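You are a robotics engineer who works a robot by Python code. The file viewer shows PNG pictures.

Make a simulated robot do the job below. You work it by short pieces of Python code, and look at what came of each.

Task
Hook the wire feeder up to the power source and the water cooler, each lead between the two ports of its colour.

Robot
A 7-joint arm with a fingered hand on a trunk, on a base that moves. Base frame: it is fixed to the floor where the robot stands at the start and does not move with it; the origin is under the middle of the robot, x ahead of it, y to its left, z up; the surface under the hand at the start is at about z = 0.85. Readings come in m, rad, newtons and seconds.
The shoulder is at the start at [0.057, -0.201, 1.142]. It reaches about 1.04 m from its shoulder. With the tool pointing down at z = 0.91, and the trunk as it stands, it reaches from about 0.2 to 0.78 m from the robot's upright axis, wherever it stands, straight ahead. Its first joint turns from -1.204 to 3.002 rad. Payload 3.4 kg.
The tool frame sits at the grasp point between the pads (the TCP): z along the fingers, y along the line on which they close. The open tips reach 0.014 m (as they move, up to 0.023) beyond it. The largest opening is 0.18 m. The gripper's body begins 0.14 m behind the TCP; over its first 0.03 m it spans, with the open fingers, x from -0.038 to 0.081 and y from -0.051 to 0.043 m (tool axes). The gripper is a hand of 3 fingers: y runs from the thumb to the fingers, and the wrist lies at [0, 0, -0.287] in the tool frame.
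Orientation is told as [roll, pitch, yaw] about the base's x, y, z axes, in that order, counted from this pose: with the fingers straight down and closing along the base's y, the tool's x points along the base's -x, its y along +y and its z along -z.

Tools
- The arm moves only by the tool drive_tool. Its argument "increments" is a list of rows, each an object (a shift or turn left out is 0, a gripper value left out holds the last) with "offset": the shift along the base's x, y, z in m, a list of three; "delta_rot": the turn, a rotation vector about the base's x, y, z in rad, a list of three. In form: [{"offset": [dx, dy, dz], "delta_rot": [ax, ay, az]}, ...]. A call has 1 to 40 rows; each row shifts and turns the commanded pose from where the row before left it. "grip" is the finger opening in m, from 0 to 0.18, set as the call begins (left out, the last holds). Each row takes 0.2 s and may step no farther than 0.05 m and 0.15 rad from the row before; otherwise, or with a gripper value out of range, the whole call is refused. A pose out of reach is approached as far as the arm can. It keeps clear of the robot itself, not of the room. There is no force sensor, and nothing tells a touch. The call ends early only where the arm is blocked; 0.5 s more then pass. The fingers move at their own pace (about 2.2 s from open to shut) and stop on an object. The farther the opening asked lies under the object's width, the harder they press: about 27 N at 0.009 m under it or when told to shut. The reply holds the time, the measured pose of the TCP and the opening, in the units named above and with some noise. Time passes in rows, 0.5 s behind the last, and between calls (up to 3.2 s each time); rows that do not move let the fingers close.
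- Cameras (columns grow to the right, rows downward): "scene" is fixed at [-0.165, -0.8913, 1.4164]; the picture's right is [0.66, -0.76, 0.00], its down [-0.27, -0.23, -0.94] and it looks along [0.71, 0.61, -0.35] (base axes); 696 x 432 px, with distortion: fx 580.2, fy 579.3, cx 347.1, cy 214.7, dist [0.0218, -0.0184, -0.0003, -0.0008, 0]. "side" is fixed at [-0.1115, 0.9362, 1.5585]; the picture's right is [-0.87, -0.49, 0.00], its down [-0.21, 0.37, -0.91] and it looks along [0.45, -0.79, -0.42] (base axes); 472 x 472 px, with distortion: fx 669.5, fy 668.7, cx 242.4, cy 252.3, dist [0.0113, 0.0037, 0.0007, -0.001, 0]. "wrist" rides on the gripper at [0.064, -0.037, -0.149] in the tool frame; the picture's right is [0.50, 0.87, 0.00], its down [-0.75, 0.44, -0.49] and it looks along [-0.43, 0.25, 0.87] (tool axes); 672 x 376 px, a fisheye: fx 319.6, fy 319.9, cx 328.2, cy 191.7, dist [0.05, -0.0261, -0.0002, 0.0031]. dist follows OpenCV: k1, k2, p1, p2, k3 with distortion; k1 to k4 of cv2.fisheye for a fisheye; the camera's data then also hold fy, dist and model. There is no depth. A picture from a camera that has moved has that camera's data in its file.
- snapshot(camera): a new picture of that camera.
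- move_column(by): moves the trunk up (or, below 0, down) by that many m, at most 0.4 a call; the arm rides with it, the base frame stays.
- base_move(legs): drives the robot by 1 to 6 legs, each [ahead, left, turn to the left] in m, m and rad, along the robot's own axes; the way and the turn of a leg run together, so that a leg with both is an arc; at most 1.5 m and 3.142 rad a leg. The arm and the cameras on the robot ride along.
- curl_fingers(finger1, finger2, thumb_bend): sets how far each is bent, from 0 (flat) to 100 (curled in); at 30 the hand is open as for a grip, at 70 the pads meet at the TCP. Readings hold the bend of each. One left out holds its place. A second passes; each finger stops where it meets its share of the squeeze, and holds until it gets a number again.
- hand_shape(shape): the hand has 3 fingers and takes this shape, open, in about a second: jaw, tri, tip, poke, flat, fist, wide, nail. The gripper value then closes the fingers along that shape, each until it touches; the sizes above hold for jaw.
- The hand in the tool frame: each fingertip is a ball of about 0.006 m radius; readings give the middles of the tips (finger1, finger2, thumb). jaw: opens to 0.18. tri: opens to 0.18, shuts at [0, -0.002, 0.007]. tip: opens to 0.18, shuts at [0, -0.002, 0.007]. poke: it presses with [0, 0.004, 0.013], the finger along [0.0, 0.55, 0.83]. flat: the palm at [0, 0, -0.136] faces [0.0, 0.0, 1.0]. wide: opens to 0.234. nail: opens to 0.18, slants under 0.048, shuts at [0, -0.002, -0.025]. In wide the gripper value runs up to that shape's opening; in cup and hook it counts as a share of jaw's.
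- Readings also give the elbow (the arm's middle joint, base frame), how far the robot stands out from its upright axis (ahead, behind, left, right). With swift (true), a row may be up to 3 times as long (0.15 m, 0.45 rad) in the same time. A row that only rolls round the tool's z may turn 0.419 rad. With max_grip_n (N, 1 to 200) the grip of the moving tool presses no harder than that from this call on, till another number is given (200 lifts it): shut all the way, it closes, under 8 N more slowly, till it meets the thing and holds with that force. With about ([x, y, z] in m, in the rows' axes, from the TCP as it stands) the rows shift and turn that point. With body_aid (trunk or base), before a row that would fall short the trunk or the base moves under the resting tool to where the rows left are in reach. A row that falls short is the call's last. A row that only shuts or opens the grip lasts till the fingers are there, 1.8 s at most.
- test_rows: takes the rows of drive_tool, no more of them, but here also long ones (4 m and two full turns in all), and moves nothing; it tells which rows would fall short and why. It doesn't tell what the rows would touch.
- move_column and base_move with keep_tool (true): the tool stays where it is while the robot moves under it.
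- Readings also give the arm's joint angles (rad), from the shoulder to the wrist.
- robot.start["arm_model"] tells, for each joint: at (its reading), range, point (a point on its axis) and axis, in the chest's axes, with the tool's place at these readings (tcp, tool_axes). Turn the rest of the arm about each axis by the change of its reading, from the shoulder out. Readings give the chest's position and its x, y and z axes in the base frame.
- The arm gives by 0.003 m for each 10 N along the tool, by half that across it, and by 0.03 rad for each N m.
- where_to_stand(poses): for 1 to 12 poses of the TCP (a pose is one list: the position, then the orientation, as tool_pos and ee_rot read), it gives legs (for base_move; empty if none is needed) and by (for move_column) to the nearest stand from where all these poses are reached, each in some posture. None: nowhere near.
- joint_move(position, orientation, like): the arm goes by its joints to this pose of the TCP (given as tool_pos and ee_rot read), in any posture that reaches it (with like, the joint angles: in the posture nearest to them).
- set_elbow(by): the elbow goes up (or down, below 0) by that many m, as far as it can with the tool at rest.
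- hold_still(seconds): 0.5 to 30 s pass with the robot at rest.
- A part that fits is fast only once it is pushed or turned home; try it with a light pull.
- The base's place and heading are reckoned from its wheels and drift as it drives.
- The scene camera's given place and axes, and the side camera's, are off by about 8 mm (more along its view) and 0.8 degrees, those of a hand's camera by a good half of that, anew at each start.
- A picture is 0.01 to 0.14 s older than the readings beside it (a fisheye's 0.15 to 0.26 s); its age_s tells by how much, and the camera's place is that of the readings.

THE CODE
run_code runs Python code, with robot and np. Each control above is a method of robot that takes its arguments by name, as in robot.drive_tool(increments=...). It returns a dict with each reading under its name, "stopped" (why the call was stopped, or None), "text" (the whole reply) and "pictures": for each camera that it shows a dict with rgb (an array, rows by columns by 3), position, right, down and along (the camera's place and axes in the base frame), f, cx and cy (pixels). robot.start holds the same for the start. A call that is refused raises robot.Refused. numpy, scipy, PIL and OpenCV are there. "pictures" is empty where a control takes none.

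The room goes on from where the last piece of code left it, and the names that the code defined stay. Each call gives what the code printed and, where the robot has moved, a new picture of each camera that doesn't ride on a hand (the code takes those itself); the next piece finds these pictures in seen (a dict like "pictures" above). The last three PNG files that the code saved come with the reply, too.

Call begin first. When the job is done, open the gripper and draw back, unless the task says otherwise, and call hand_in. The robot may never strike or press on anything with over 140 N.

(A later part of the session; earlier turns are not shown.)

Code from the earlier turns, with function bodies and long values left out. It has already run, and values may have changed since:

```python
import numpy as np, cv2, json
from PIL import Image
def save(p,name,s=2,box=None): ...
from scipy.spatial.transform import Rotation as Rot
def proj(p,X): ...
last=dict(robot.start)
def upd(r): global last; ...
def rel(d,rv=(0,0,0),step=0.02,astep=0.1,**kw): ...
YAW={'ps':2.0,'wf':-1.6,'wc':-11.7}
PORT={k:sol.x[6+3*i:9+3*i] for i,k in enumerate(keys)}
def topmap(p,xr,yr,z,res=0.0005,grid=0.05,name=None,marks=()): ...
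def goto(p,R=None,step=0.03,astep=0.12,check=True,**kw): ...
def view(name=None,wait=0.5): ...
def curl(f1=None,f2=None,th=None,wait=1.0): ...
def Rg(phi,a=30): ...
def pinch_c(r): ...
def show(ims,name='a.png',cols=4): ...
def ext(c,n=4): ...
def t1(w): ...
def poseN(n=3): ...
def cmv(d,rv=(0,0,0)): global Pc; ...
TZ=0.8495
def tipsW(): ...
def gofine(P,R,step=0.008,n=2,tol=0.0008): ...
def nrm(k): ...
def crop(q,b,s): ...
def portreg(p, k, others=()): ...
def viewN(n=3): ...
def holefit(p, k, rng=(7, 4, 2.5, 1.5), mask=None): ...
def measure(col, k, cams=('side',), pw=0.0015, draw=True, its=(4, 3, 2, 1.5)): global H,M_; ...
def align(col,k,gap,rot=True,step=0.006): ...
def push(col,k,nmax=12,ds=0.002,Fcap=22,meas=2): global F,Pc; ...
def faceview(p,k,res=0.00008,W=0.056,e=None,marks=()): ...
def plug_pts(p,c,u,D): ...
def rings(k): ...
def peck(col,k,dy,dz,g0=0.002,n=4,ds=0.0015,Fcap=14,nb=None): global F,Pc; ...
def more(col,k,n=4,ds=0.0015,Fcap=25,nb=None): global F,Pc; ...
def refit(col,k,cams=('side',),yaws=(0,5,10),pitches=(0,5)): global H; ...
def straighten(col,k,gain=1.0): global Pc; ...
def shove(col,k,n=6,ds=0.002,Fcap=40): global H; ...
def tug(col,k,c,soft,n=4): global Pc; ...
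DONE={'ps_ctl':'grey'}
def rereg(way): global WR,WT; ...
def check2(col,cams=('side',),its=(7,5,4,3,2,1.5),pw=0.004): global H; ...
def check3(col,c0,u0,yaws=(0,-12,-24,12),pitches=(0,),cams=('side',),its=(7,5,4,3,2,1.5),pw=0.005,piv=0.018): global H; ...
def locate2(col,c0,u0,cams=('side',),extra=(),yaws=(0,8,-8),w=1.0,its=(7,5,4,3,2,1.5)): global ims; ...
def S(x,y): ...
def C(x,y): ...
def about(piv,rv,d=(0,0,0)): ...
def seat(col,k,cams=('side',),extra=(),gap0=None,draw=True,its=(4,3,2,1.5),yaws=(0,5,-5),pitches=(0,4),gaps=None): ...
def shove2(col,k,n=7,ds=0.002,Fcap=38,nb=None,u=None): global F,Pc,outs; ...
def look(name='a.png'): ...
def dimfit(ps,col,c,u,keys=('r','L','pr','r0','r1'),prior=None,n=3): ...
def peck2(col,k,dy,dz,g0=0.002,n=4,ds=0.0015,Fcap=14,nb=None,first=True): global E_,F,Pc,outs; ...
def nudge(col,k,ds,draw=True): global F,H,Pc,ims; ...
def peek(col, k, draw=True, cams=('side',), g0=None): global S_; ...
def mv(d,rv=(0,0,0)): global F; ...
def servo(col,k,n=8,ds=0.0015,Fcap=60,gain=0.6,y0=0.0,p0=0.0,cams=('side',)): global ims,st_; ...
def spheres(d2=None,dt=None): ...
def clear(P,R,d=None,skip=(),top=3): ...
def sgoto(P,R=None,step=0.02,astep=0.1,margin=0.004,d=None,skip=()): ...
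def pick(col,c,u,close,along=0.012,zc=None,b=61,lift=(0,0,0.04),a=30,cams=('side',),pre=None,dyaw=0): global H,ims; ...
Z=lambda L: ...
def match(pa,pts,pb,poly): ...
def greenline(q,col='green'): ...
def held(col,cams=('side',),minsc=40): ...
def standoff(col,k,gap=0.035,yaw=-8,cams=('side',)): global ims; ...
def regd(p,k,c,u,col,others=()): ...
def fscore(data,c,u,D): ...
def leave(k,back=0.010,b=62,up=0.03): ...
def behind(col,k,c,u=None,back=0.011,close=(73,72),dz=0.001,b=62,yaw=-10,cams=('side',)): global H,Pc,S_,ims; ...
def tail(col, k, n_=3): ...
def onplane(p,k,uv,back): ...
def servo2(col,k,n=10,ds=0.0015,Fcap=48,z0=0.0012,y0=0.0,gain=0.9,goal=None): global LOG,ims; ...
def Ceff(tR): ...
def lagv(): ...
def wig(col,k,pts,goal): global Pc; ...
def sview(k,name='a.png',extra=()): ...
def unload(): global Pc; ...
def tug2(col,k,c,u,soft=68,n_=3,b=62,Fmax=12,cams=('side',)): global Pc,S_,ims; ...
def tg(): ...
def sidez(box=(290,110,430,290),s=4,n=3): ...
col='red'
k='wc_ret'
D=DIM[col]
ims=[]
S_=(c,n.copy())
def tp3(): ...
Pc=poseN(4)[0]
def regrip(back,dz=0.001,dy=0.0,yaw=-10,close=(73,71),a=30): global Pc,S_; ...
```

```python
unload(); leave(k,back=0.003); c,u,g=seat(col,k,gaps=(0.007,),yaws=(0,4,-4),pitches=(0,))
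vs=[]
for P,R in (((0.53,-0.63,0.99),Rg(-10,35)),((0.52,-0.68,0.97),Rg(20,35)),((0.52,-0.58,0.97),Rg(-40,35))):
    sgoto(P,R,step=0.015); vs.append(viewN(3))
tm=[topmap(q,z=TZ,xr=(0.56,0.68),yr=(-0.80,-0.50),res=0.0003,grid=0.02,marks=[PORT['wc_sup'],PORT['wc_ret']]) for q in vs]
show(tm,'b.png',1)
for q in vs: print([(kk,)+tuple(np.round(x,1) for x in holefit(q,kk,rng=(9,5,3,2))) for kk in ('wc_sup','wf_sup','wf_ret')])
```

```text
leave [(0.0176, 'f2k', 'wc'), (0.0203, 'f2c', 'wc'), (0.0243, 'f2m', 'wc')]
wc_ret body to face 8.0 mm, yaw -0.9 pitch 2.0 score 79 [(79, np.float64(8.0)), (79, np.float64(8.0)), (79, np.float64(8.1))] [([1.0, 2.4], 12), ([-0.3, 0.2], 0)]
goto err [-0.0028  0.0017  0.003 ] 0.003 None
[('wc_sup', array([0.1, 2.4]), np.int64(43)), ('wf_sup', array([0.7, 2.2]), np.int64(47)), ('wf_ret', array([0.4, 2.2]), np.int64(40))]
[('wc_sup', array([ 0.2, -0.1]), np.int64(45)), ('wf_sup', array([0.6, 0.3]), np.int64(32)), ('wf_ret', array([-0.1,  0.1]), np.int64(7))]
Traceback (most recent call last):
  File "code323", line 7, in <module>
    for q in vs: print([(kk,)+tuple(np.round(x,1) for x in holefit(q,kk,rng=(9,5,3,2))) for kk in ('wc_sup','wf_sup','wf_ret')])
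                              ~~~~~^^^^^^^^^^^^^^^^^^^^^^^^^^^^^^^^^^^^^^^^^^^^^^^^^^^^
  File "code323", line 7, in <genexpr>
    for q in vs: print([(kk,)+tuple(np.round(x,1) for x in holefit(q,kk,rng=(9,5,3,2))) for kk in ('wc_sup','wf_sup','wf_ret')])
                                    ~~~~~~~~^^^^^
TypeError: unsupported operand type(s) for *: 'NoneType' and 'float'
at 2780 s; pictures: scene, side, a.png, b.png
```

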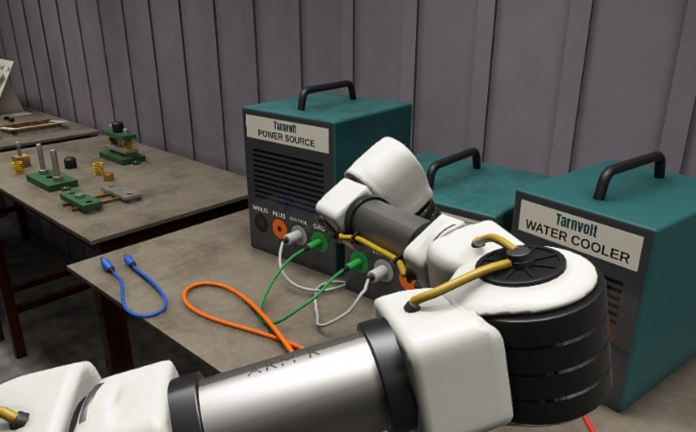

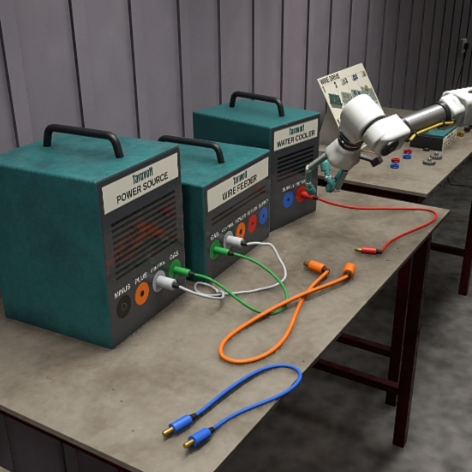

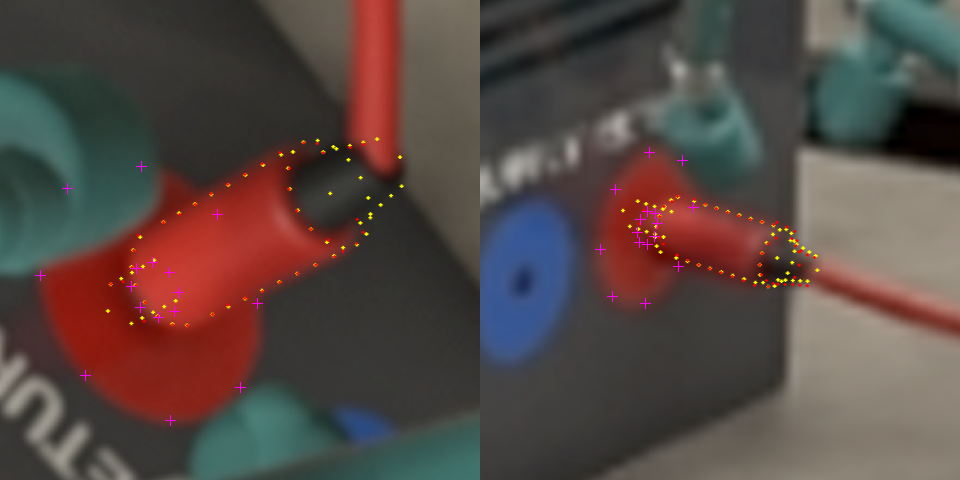

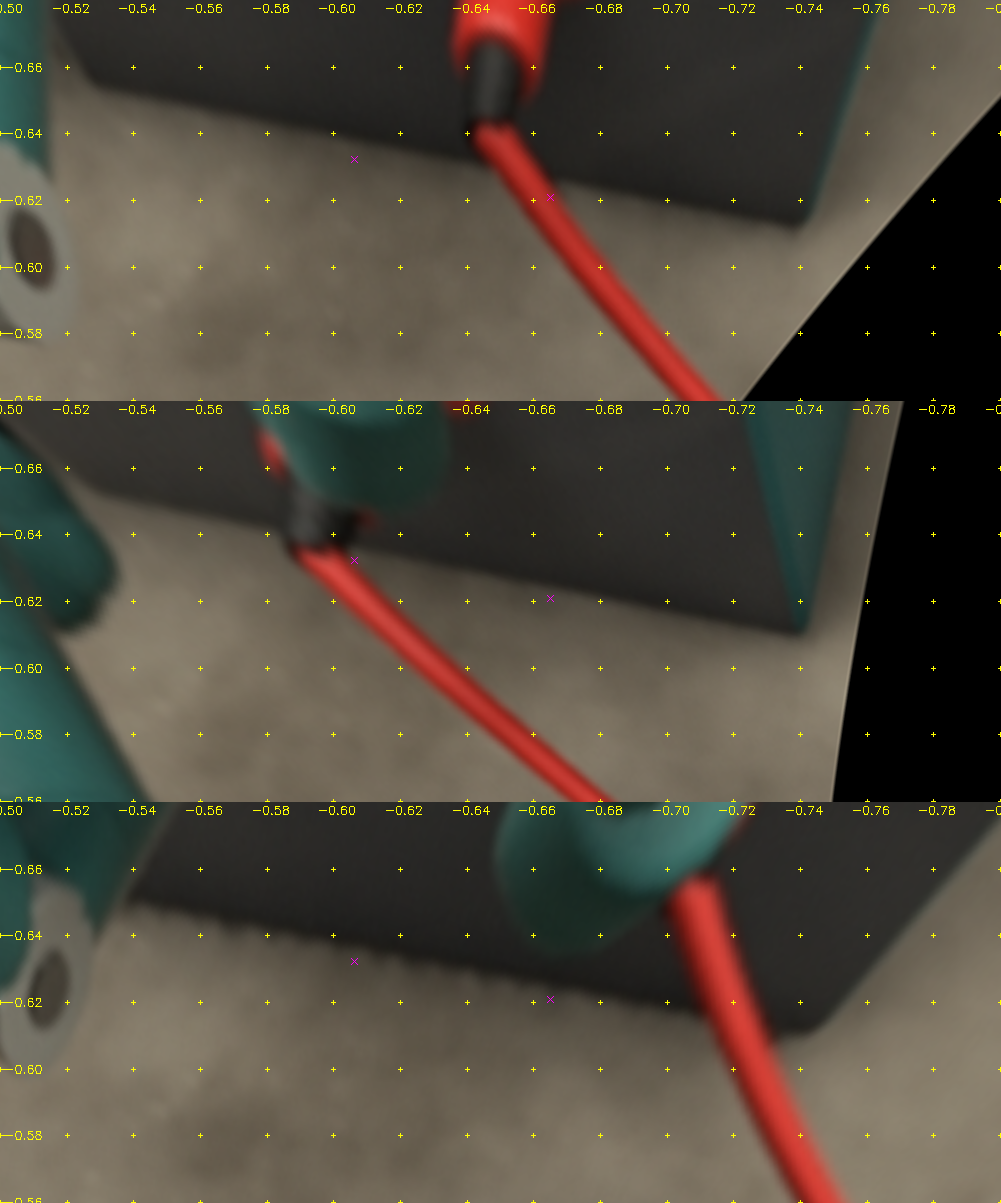

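```python
YAW['wc']=-11.3; n=nrm(k); lf=np.cross([0,0,1.],n)
R_=Rg(YAW['wc']-16,33); P_=PORT[k]-n*0.0555-R_@pinch_c(0.003); print(clear(P_+n*0.012,R_,0.009))
sgoto(P_+[0,0,0.035],R_,step=0.012); sgoto(P_+[0,0,0.012],R_,step=0.008)
S_=(PORT[k]-n*(D['L']+0.008),n.copy())
regrip(0.0555,dy=0.0,dz=0.0015,yaw=-16,close=(74,73),a=33)
b=wig(col,k,[(0.0015,-0.001,0.0005),(0.0015,-0.001,0.0005),(0.0015,0,0),(0.0015,0,0)],0.0475); print(tp3(),last['bend'])
p=view(wait=0); show([cv2.resize(crop(p,(220,90,420,260),2.5),(530,450)),sview(k)],'a.png',2)
```

```text
[(0.0248, 'f2k', 'wc'), (0.0261, 'f2c', 'wc'), (0.0304, 'f2m', 'wc')]
open [[42.7, 17.5, 3.9], [53.5, -22.9, 4.2]]
near [[47.9, 11.3, 1.7], [55.8, -13.6, 1.9]]
shut [[51.3, 11.6, 0.1], [56.8, -4.6, 0.5]] (np.float64(17.1), [[-9, 10, 7], [0, -4, 6]]) [100.0, 67.0, 71.0]
lag [ 2.   0.2 -0.9] [[-7, 11, 6], [0, -3, 5]] tail raw [55.7  2.5  1.4] reg [55.7  2.2  0.7] ([-0.2, 0.9], 9)
lag [ 2.  -0.7 -1.1] [[-8, 12, 7], [0, -3, 5]] tail raw [54.   2.8  2. ] reg [54.   2.6  1.3] ([-0.4, 0.9], -10)
lag [ 3.3 -0.7 -1.1] [[-8, 12, 7], [0, -3, 5]] tail raw [53.8  2.5  2. ] reg [53.8  2.3  1.3] ([-0.4, 0.8], -10)
lag [ 4.6 -0.6 -0.5] [[-6, 13, 6], [-1, -2, 5]] tail raw [54.7  3.3  1.7] reg [54.7  3.1  1.8] ([0.2, 0.0], -10)
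[[53.5, 11.3, 0.6], [55.8, -4.8, 2.8]] [100.0, 67.0, 72.0]
at 2796 s; pictures: scene, side, b.png, a.png
```

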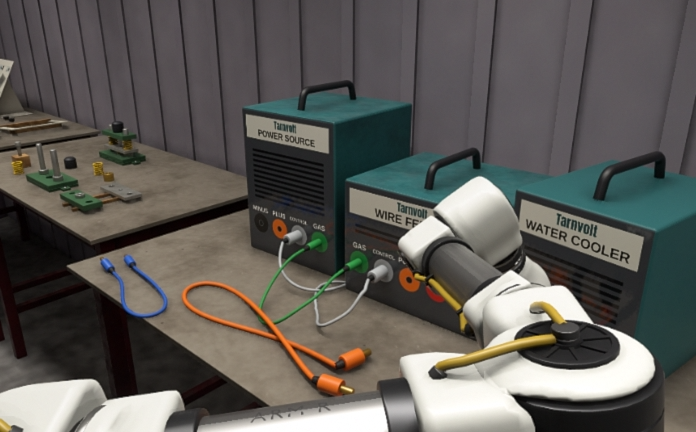

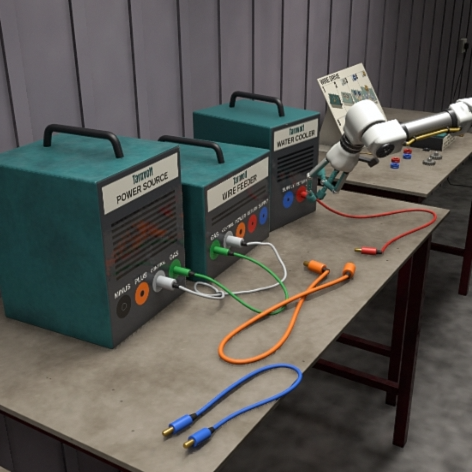

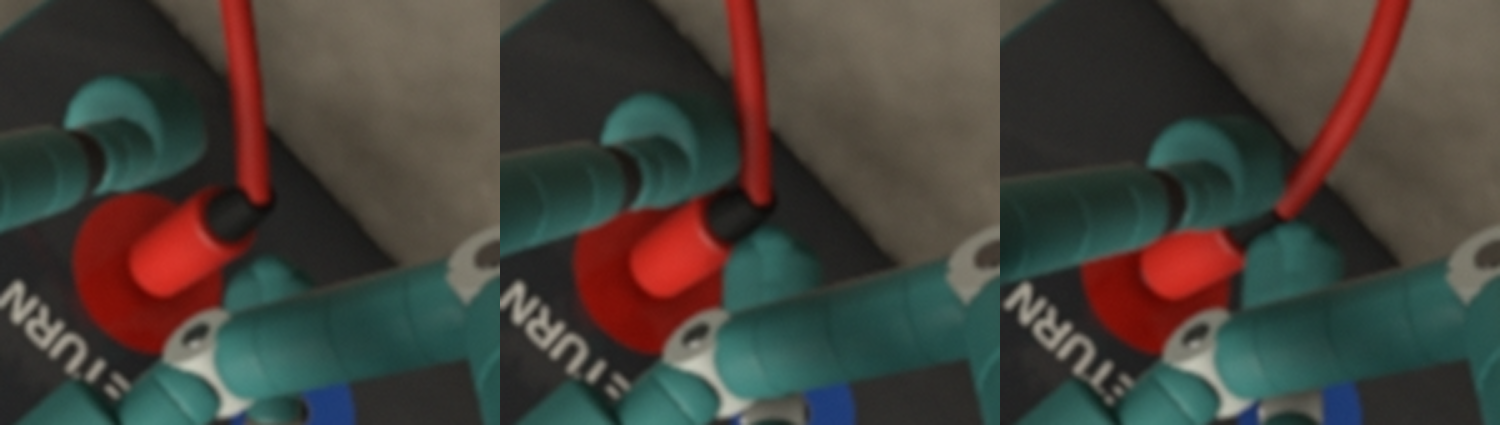

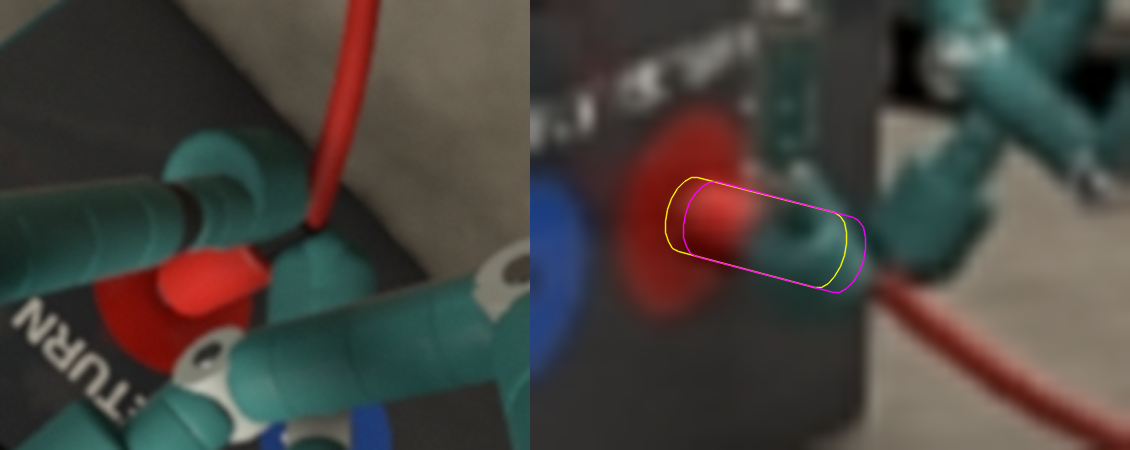

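```python
def wig2(pts,goal,lagmax=0.0088):
    nn=nrm(k); lf=np.cross([0,0,1.],nn)
    for dx,dy,dz in pts:
        l=lagv()@nn
        if l+dx>lagmax: dx=max(lagmax-l,-0.001)
        cmv(nn*dx+lf*dy+np.array([0,0,dz])); upd(robot.hold_still(seconds=0.5)); L=lagv(); T=tp3()
        print('lag',(np.array([L@nn,L@lf,L[2]])*1e3).round(1),tg()[1],T,'mid',np.mean(T,0).round(1))
        if np.mean(T,0)[0]*1e-3<goal: break
def pv():
    p=view(wait=0); show([cv2.resize(crop(p,(220,90,420,260),2.5),(530,450)),sview(k)],'a.png',2)
wig2([(0.0015,-0.001,0),(0.001,-0.001,0),(0.0005,-0.001,0),(0.0005,-0.001,0.0005)],0.0485); pv()
```

```text
lag [ 5.9  0.6 -0.2] [[-6, 13, 6], [-1, -2, 5]] [[53.3, 10.0, 0.3], [55.6, -6.1, 2.5]] mid [54.4  2.   1.4]
lag [ 5.  -0.4 -0.8] [[-6, 14, 6], [0, -1, 6]] [[51.2, 10.9, 0.6], [54.0, -5.7, 1.6]] mid [52.6  2.6  1.1]
lag [ 4.  -0.2 -1.5] [[-5, 16, 6], [0, 0, 4]] [[51.2, 10.9, 0.4], [53.1, -5.6, 3.6]] mid [52.2  2.7  2. ]
lag [ 4.3 -0.9 -1.1] [[-5, 16, 6], [-1, 1, 4]] [[50.5, 10.7, -0.3], [53.3, -4.1, 3.7]] mid [51.9  3.3  1.7]
at 2801 s; pictures: scene, side, a.png
```

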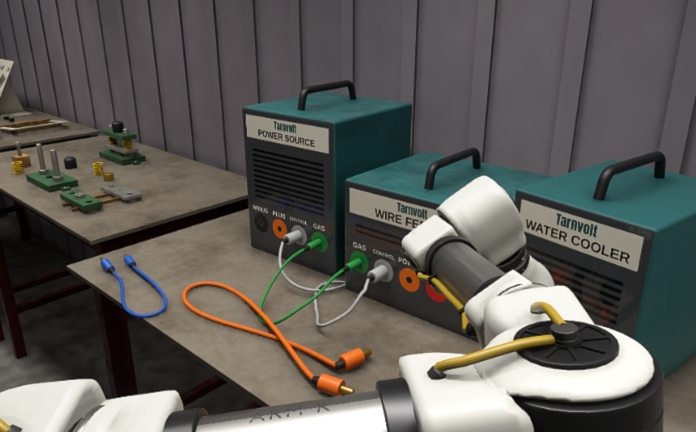

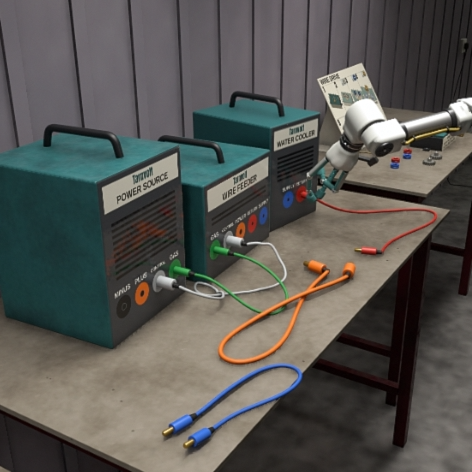

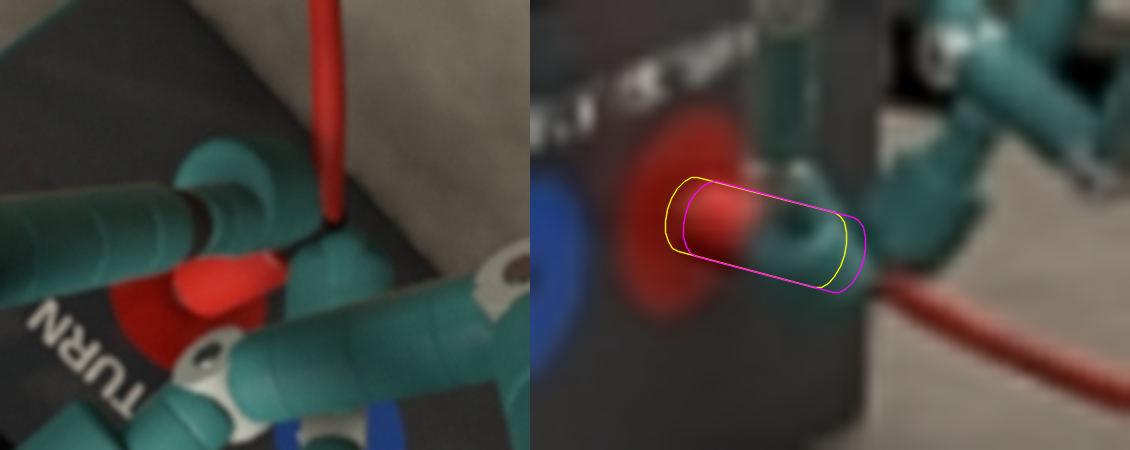

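```python
unload(); leave(k,back=0.003); c,u,g=seat(col,k,gaps=(0.007,),yaws=(0,4,-4),pitches=(0,))
def Rp(k,beta=28,roll=0):
    n=nrm(k); up=np.array([0,0,1.]); b=np.radians(beta); y=np.sin(b)*n+np.cos(b)*up; z=np.cos(b)*n-np.sin(b)*up; R=np.c_[np.cross(y,z),y,z]
    return Rot.from_rotvec(n*np.radians(roll)).as_matrix()@R
P0=PORT[k]-n*0.11+[0,0,0.06]
sgoto(P0,Rg(-40,35),step=0.015)
for beta in (25,33,40):
    for roll in (0,-20,20):
        R_=Rp(k,beta,roll); print(beta,roll,t1([(P0,R_),(PORT[k]-n*0.10,R_),(PORT[k]-n*0.065,R_)]))
print(last['joint angles'])
```

```text
leave [(0.0218, 'f2k', 'wc'), (0.0229, 'f2c', 'wc'), (0.03, 'f2m', 'wc')]
wc_ret body to face 8.8 mm, yaw 1.1 pitch 2.9 score 82 [(80, np.float64(8.8)), (82, np.float64(8.8)), (79, np.float64(9.0))] [([0.2, 1.8], 12), ([-0.3, 0.2], 0)]
25 0 every row is in reach
25 -20 every row is in reach
25 20 every row is in reach
33 0 every row is in reach
33 -20 every row is in reach
33 20 every row is in reach
40 0 every row is in reach
40 -20 every row is in reach
40 20 every row is in reach
[1.96, 0.86, -1.82, 1.911, 1.115, -1.59, -0.33]
at 2812 s; pictures: scene, side, a.png
```

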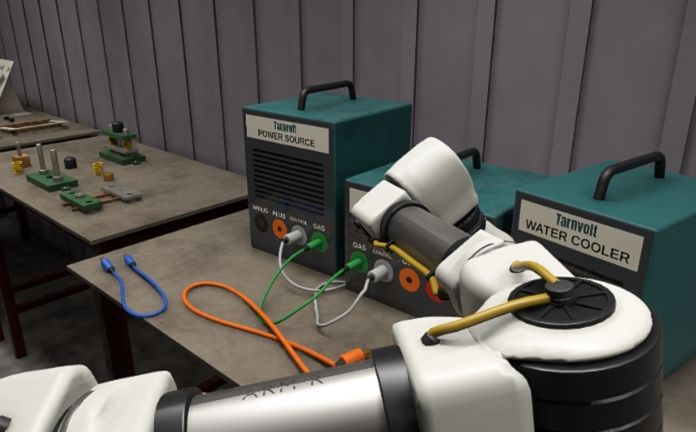

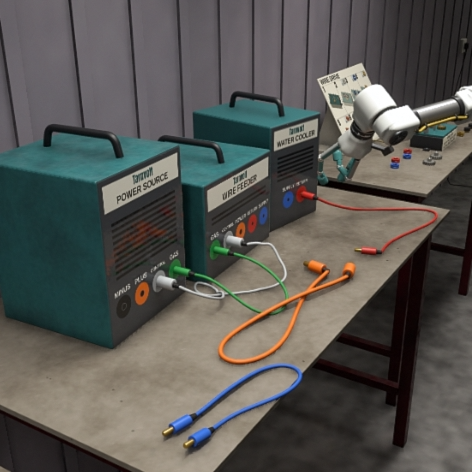

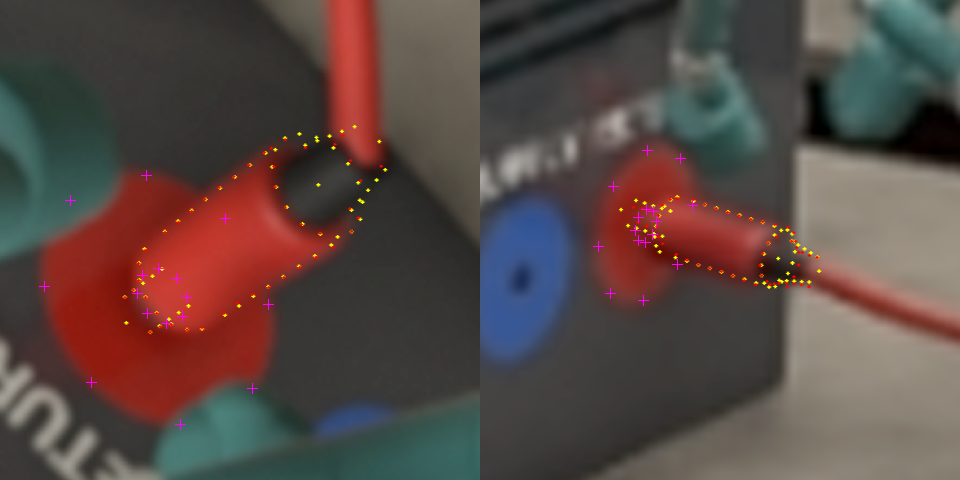

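```python
R_=Rp(k,30); P0=PORT[k]-n*0.13+[0,0,0.07]
goto(P0,R_,step=0.015); upd(robot.hand_shape(shape='poke')); upd(robot.hold_still(seconds=1.5)); print(last['fingertips'],last['bend'],last['shape'],last['elbow'],last['joint angles'])
p=view(); save(p,'b.png',1.5); save(ext('side',2),'a.png',5,(270,120,450,270))
```

```text
[[0.0132, 0.0084, -0.0462], [-0.0129, 0.007, -0.0455], [-0.0001, -0.0002, 0.0065]] [74.0, 75.0, 70.0] poke [0.0211, -0.8762, 1.1262] [1.6, 1.211, -1.649, 2.29, 0.389, -1.281, 1.522]
at 2819 s; pictures: scene, side, b.png, a.png
```

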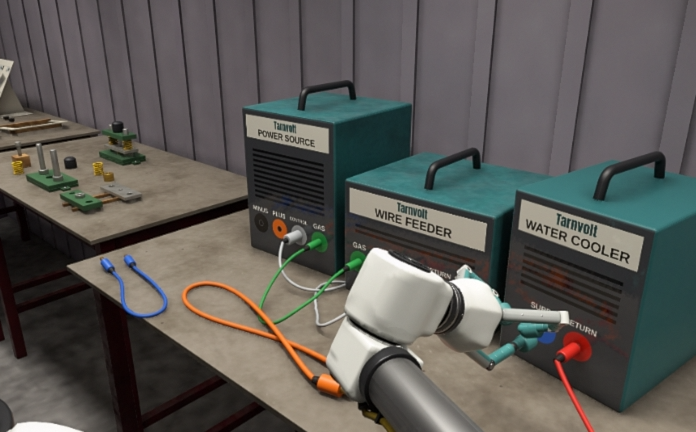

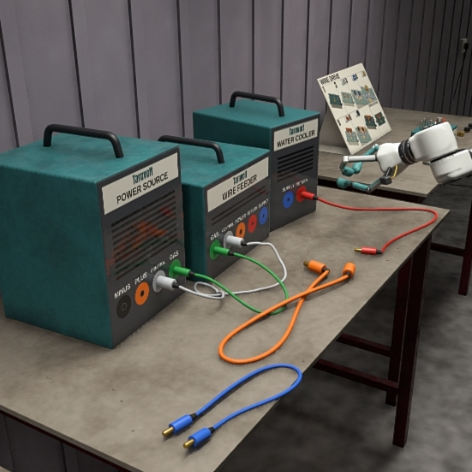

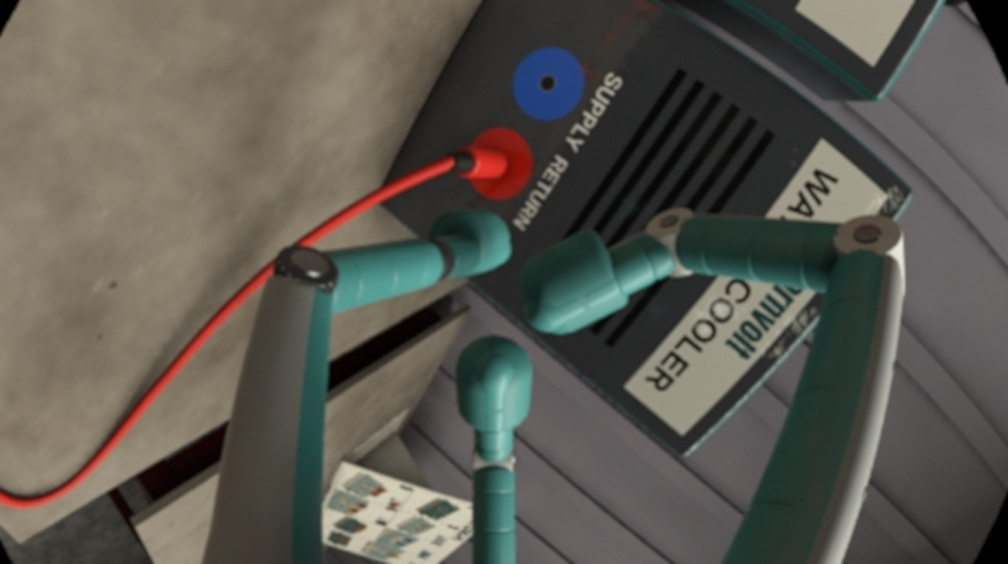

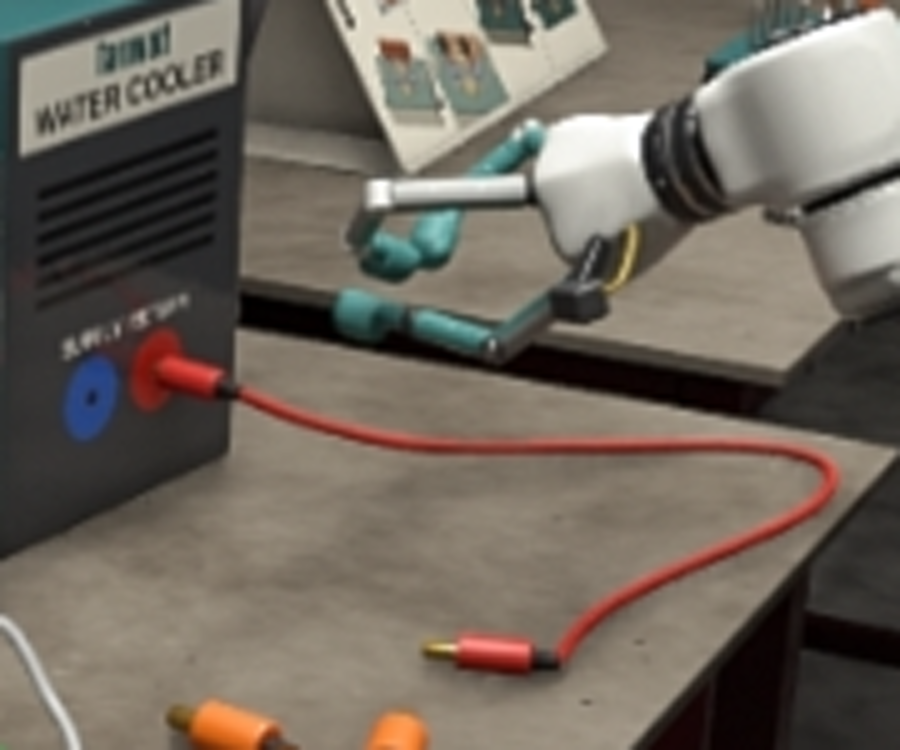

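```python
def thumbP(n_=3):
    nn=nrm(k); lf=np.cross([0,0,1.],nn); tp,tR=poseN(n_); T=tp+tR@np.array(last['fingertips'][2])-PORT[k]; return np.array([-T@nn,T@lf,T[2]])
def pokepose(back,dy=0,dz=0,beta=30):
    nn=nrm(k); lf=np.cross([0,0,1.],nn); R=Rp(k,beta); return PORT[k]-nn*back+lf*dy+[0,0,dz]-R@np.array(last['fingertips'][2]),R
def pokeview(name='a.png'):
    nn=nrm(k); p=viewN(2); sib=[kk for kk in PORT if kk[:2]==k[:2] and kk!=k and kk not in DONE]; es=[]
    for kk in sib:
        e,m=holefit(p,kk,rng=(9,5,3,2))
        if e is not None and m>=25: es.append(e); print(kk,np.round(e,1),m)
    e=np.mean(es,0) if es else np.zeros(2)
    m=proj(p,PORT[k]-nn*0.04).round().astype(int); S=6; im=crop(p,(m[0]-50,m[1]-45,m[0]+50,m[1]+45),S).copy(); o=m-[50,45]
    def px(uv): return tuple(((uv-o+0.5)*S).round().astype(int).tolist())
    for t in (0,0.045,0.06): cv2.drawMarker(im,px(proj(p,PORT[k]-nn*t)+e),(255,255,0),0,12,1)
    T=p['tp']+p['tR']@p['tips'][2]; cv2.circle(im,px(proj(p,T)),int(S*0.006*320/np.linalg.norm(T-p['position'])),(255,0,255),1)
    sd=ext('side',4); ms=proj(sd,PORT[k]).round().astype(int); a=crop(sd,(ms[0]-12,ms[1]-18,ms[0]+42,ms[1]+18),15)
    sc=ext('scene',4); ms=proj(sc,PORT[k]).round().astype(int); b=crop(sc,(ms[0]-45,ms[1]-25,ms[0]+23,ms[1]+35),9)
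    show([im,a,b],name,3); return p
goto(*pokepose(0.10,0,0.02),step=0.01); goto(*pokepose(0.09,0,0.0),step=0.006); gofine(*pokepose(0.08,0,-0.0015),step=0.004)
print(thumbP().round(4),last['elbow']); p=pokeview()
```

```text
[ 0.078   0.0017 -0.0044] [0.0441, -0.8629, 1.0991]
wc_sup [ 0.5 -0.9] 48
at 2825 s; pictures: scene, side
```

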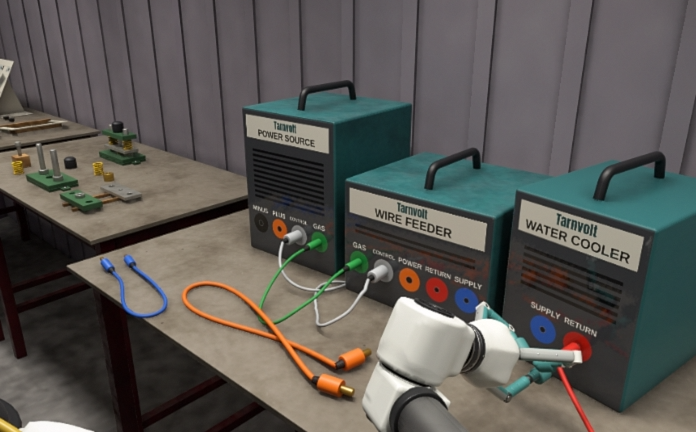

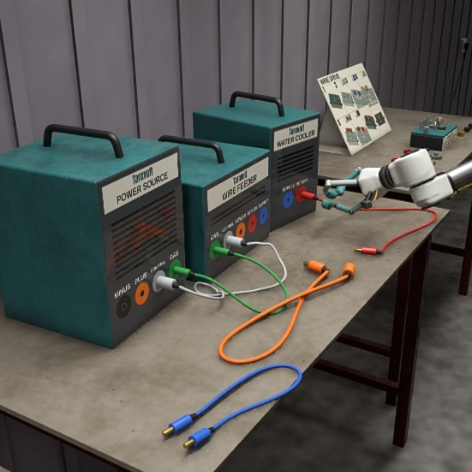

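```python
e=np.array([0.079,0,-0.0015])-thumbP(); rel(-n*e[0]+lf*e[1]+[0,0,e[2]],step=0.003); upd(robot.hold_still(seconds=0.5))
print(thumbP().round(4)); p=pokeview('b.png'); print(Image.open('b.png').size)
```

```text
[ 0.0792 -0.0017 -0.0007]
wc_sup [-0.6 -0.1] 48
(2022, 540)
at 2827 s; pictures: scene, side
```

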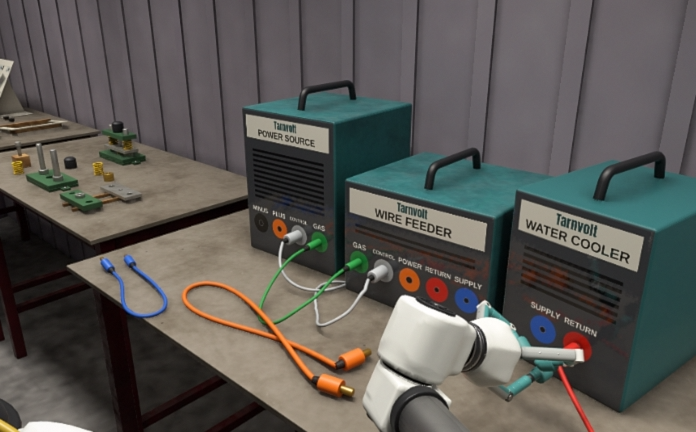

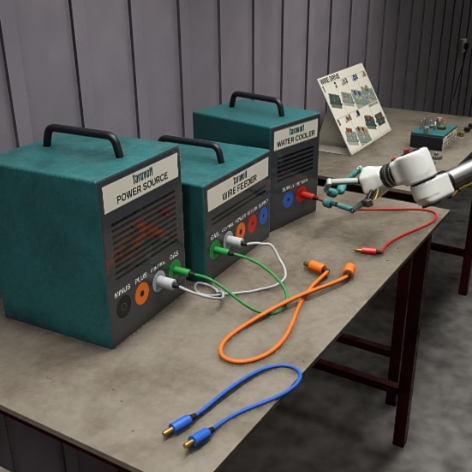

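```python
_show=show
def show(ims,name='a.png',cols=4):
    ims=list(ims)
    while len(ims)>cols and len(ims)%cols: ims.append(np.zeros_like(ims[0]))
    im=np.vstack([np.hstack(ims[i:i+cols]) for i in range(0,len(ims),cols)]); s=min(1,1700/max(im.shape[:2]))
    if s<1: im=cv2.resize(im,None,fx=s,fy=s,interpolation=cv2.INTER_AREA)
    Image.fromarray(im).save(name)
p=pokeview('b.png')
```

```text
wc_sup [-0.5 -0.1] 48
at 2827 s; pictures: scene, side, b.png
```

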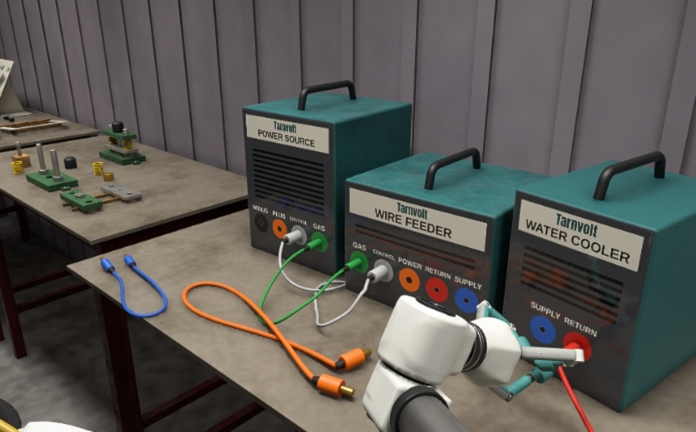

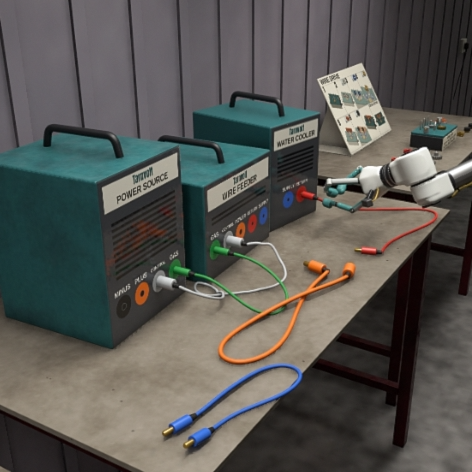

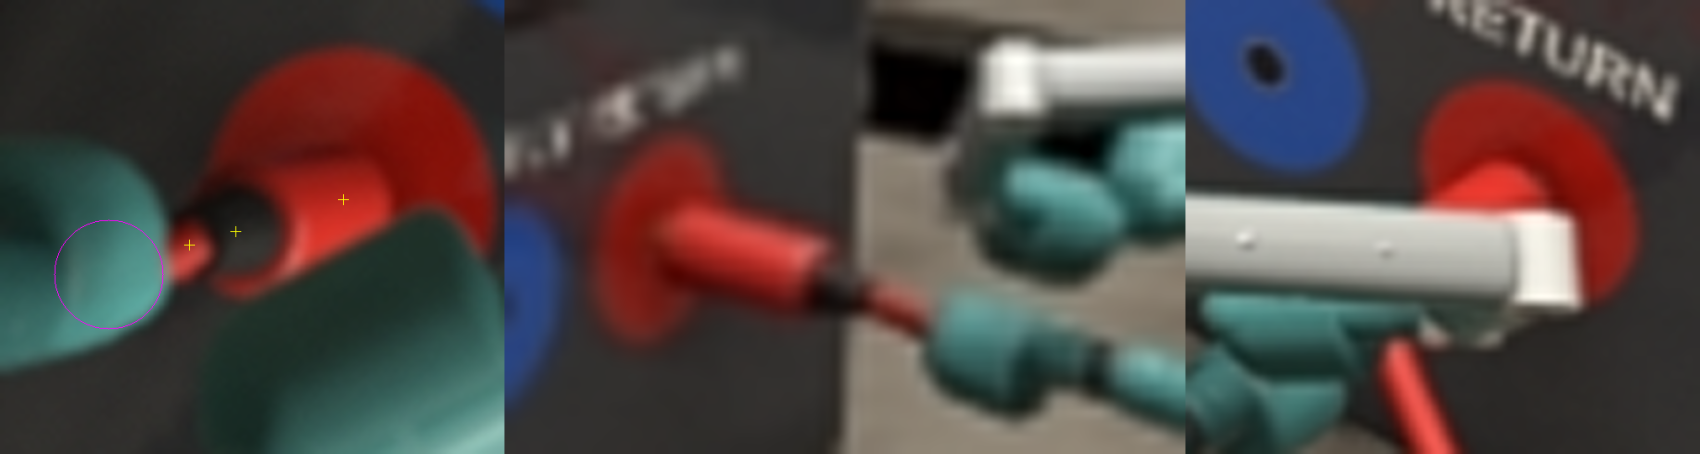

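```python
Pc=poseN(4)[0]
def pstep(dx,y0=0.0,z0=0.0,gain=0.6,lim=0.0012):
    nn=nrm(k); lf=np.cross([0,0,1.],nn); t=thumbP(); e=np.clip((np.array([y0,z0])-t[1:])*gain,-lim,lim)
    cmv(nn*dx+lf*e[0]+np.array([0,0,e[1]])); upd(robot.hold_still(seconds=0.5)); L=lagv(); L=np.array([L@nn,L@lf,L[2]]); t=thumbP()
    print('thumb',(t*1e3).round(1),'lag',(L*1e3).round(1),(np.array(last['fingertips'][2])*1e3).round(1)); return t,L
for i in range(7):
    t,L=pstep(0.002,0,-0.0005)
    if L[0]>0.002: break
p=pokeview('b.png')
```

```text
thumb [78.7  0.3 -0.7] lag [ 1.5 -1.   0.1] [-0.1 -0.2  6.5]
thumb [77.1  0.3  0.1] lag [ 1.8 -1.2 -0.6] [-0.1 -0.2  6.5]
thumb [74.6  0.4  1. ] lag [ 1.3 -1.5 -1.9] [-0.1 -0.2  6.5]
thumb [71.   0.  -1.2] lag [-0.3 -1.4 -0.6] [-0.1 -0.2  6.5]
thumb [71.5  0.  -1.3] lag [ 2.3 -1.4 -0. ] [-0.1 -0.2  6.5]
wc_sup [ 1.2 -1. ] 48
at 2833 s; pictures: scene, side, b.png
```

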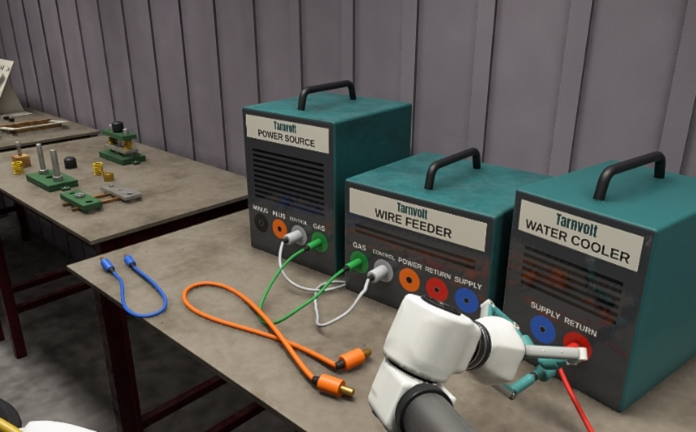

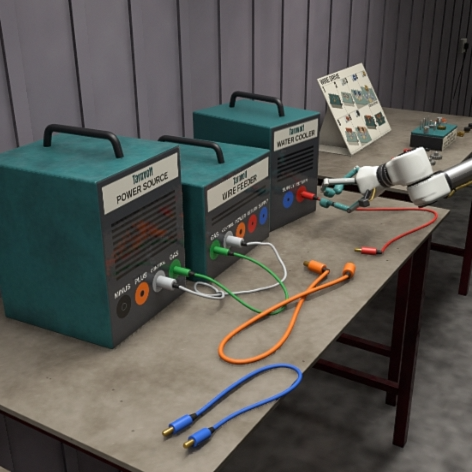

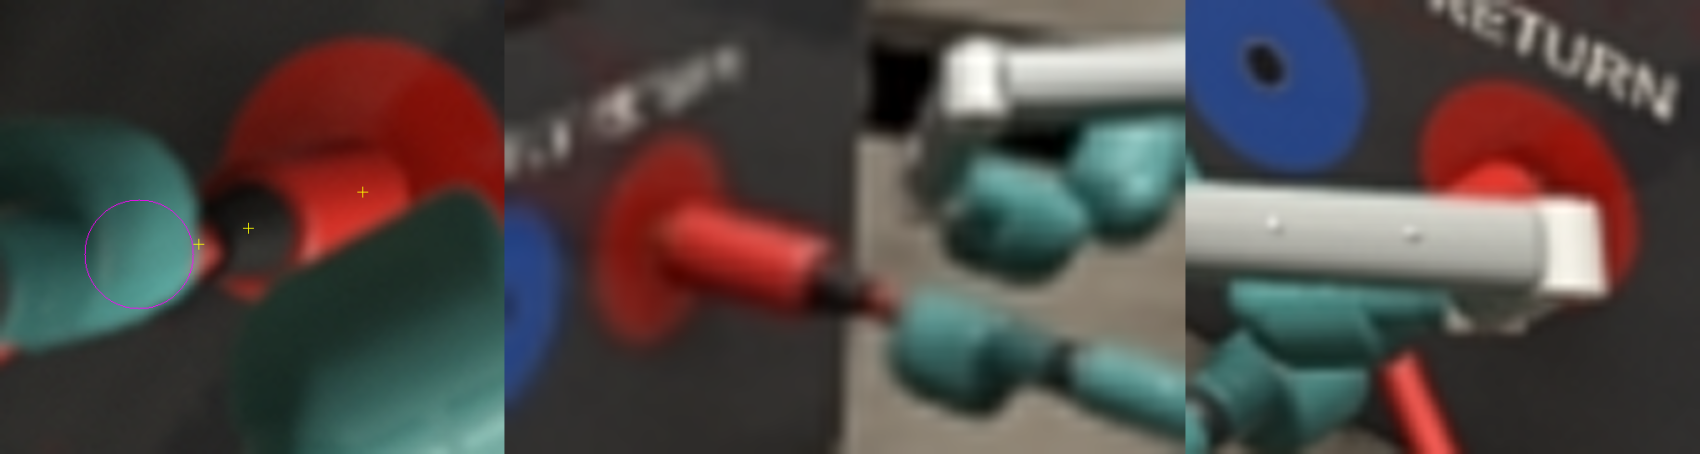

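```python
for i in range(6):
    t,L=pstep(0.0015,0,0.0003)
    if L[0]>0.0055: break
p=pokeview('b.png')
```

```text
thumb [70.6 -0.4  0. ] lag [ 2.8 -0.9 -0.3] [-0.1 -0.2  6.5]
thumb [67.6 -0.3  0.9] lag [ 1.3 -0.8 -0.9] [-0.1 -0.2  6.5]
thumb [64.4 -0.3  0.8] lag [-0.3 -0.6 -1.3] [-0.1 -0.2  6.5]
thumb [64.1 -0.2 -0.4] lag [ 2.  -0.2 -1.4] [ 0.3 -0.5  8. ]
thumb [62.9  0.2 -1. ] lag [ 3.5 -1.2 -1. ] [-0.4 -0.5  9.4]
thumb [62.4 -0.6  1.5] lag [ 3.  -0.9 -1.7] [-0.8 -0.3  7.6]
wc_sup [1.9 0.7] 48
at 2841 s; pictures: scene, side, b.png
```

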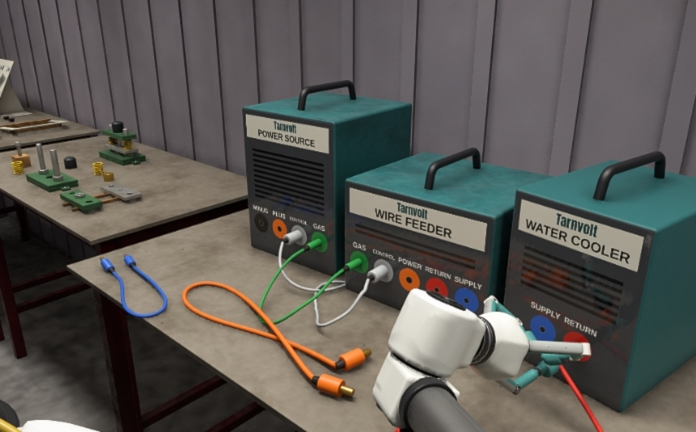

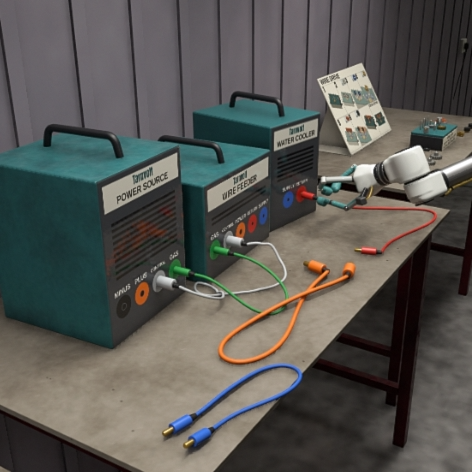

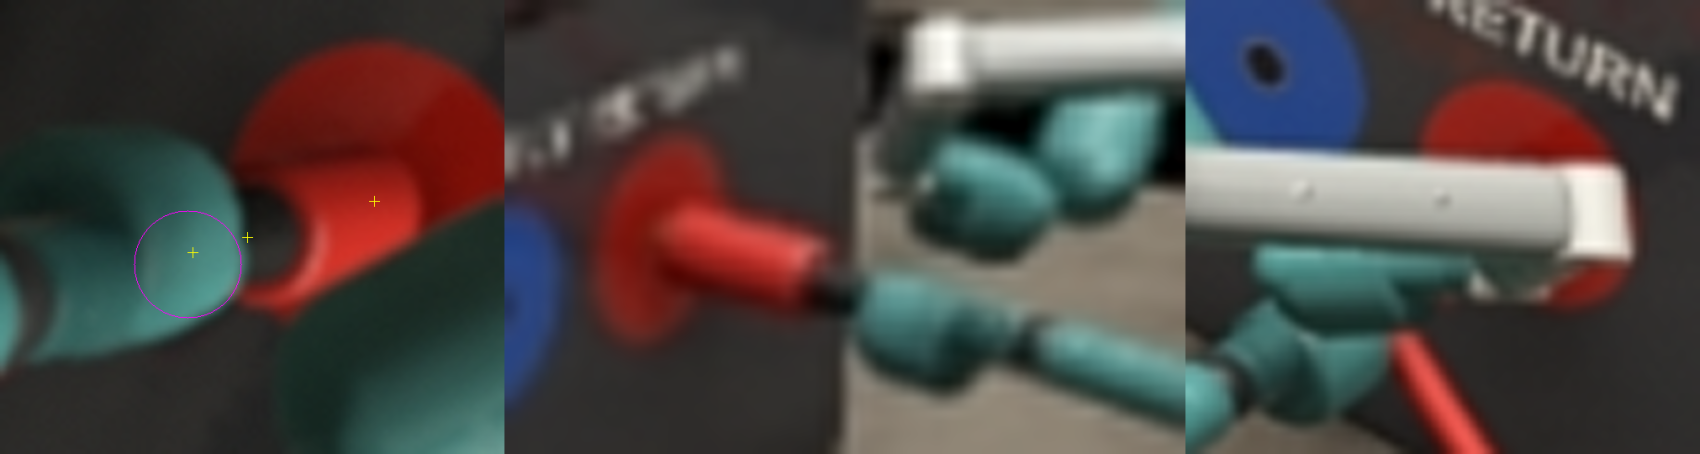

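```python
def Fn():
    tp,tR=poseN(3); return (tR@(np.array([6667,6667,3333])*(tR.T@(Pc-tp))))@nrm(k)
for i in range(8):
    t,L=pstep(0.0015,0,0.0003); f=Fn(); print('   F',round(f))
    if f>43 or abs(t[1:]).max()>0.004: break
p=pokeview('b.png')
```

```text
thumb [61.6  1.4 -0.5] lag [ 4.  -2.  -0.7] [ 0.  -0.1  7.7]
   F 16
thumb [61.5  1.1 -0.9] lag [ 5.3 -2.5  0.2] [ 0.  -0.1  7.7]
   F 23
thumb [61.4  1.5 -1.4] lag [ 7.1 -3.3  0.5] [ 0.3 -0.7  8.4]
   F 30
thumb [61.4 -0.2  0.1] lag [ 7.3 -3.6  0.6] [-0.8 -0.8  7.1]
   F 32
thumb [61.4  0.7 -0.3] lag [ 8.7 -3.5  0.6] [ 0.1 -1.3  7.3]
   F 38
thumb [56.3 -1.4  2.8] lag [ 5.8 -1.7 -0.1] [0.2 0.7 6.8]
   F 24
thumb [56.2 -0.1  1.2] lag [ 7.7 -2.7 -0.9] [-0.3  0.   7.8]
   F 31
thumb [56.3 -0.   0.8] lag [ 9.3 -2.7 -1. ] [-0.3  0.   7.8]
   F 37
wc_sup [ 1.3 -0.1] 48
at 2850 s; pictures: scene, side, b.png
```

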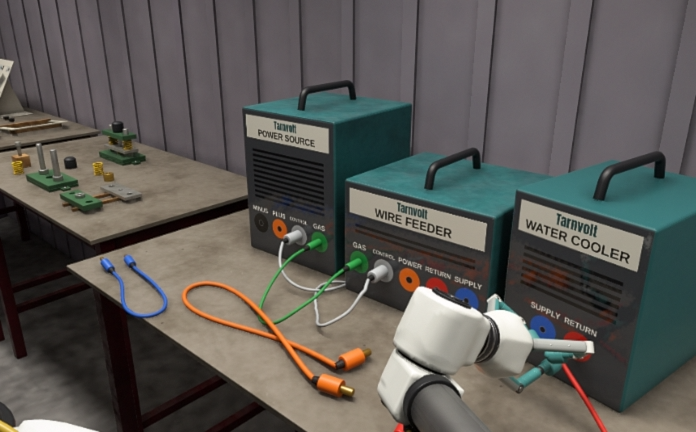

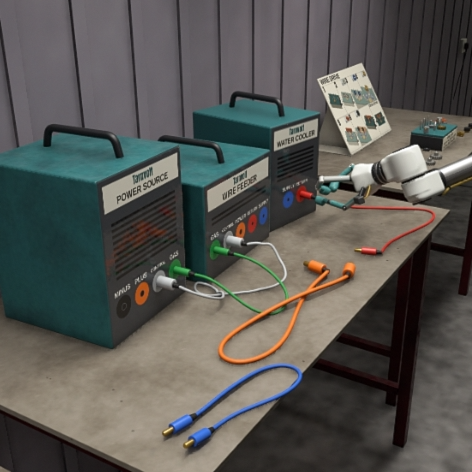

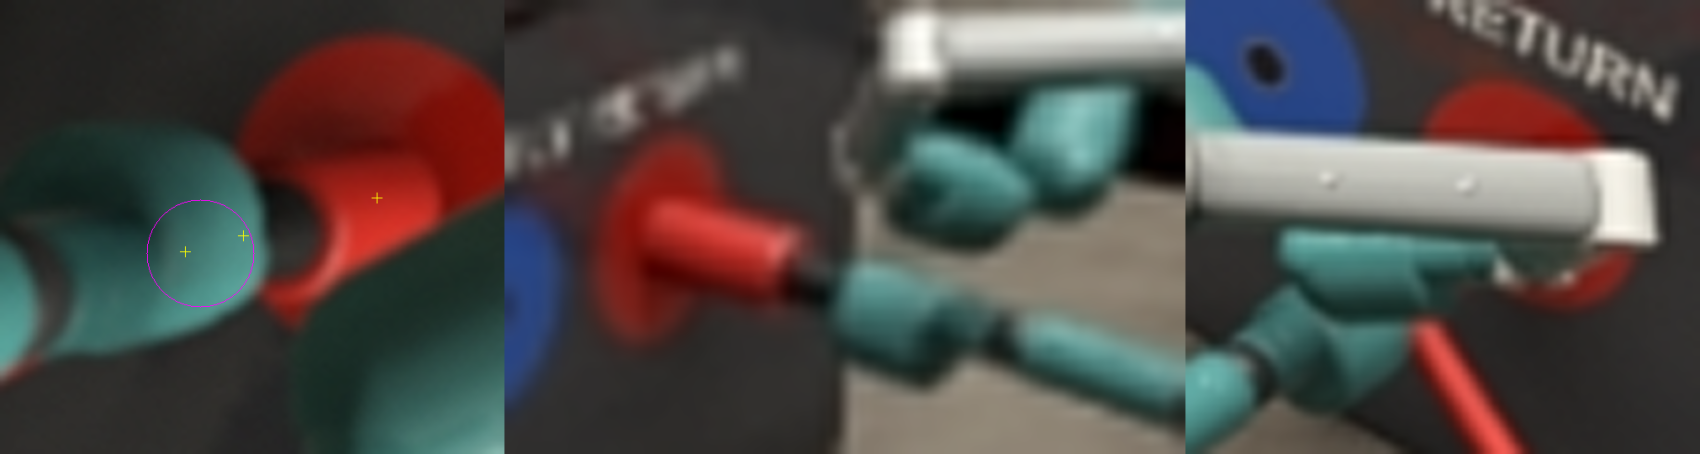

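```python
unload(); rel(-n*0.012,step=0.004); rel(-n*0.01+[0,0,0.03],step=0.008)
c,u,g=seat(col,k,gaps=(0.002,0.006),yaws=(0,3),pitches=(0,)); p=view(wait=0); save(p,'b.png',1.5)
```

```text
wc_ret body to face 4.2 mm, yaw 0.1 pitch 1.3 score 82 [(79, np.float64(3.2)), (81, np.float64(3.2)), (82, np.float64(4.2)), (80, np.float64(6.2))] [([0.6, -0.4], 17), ([-0.3, 0.2], 0)]
at 2855 s; pictures: scene, side, a.png, b.png
```

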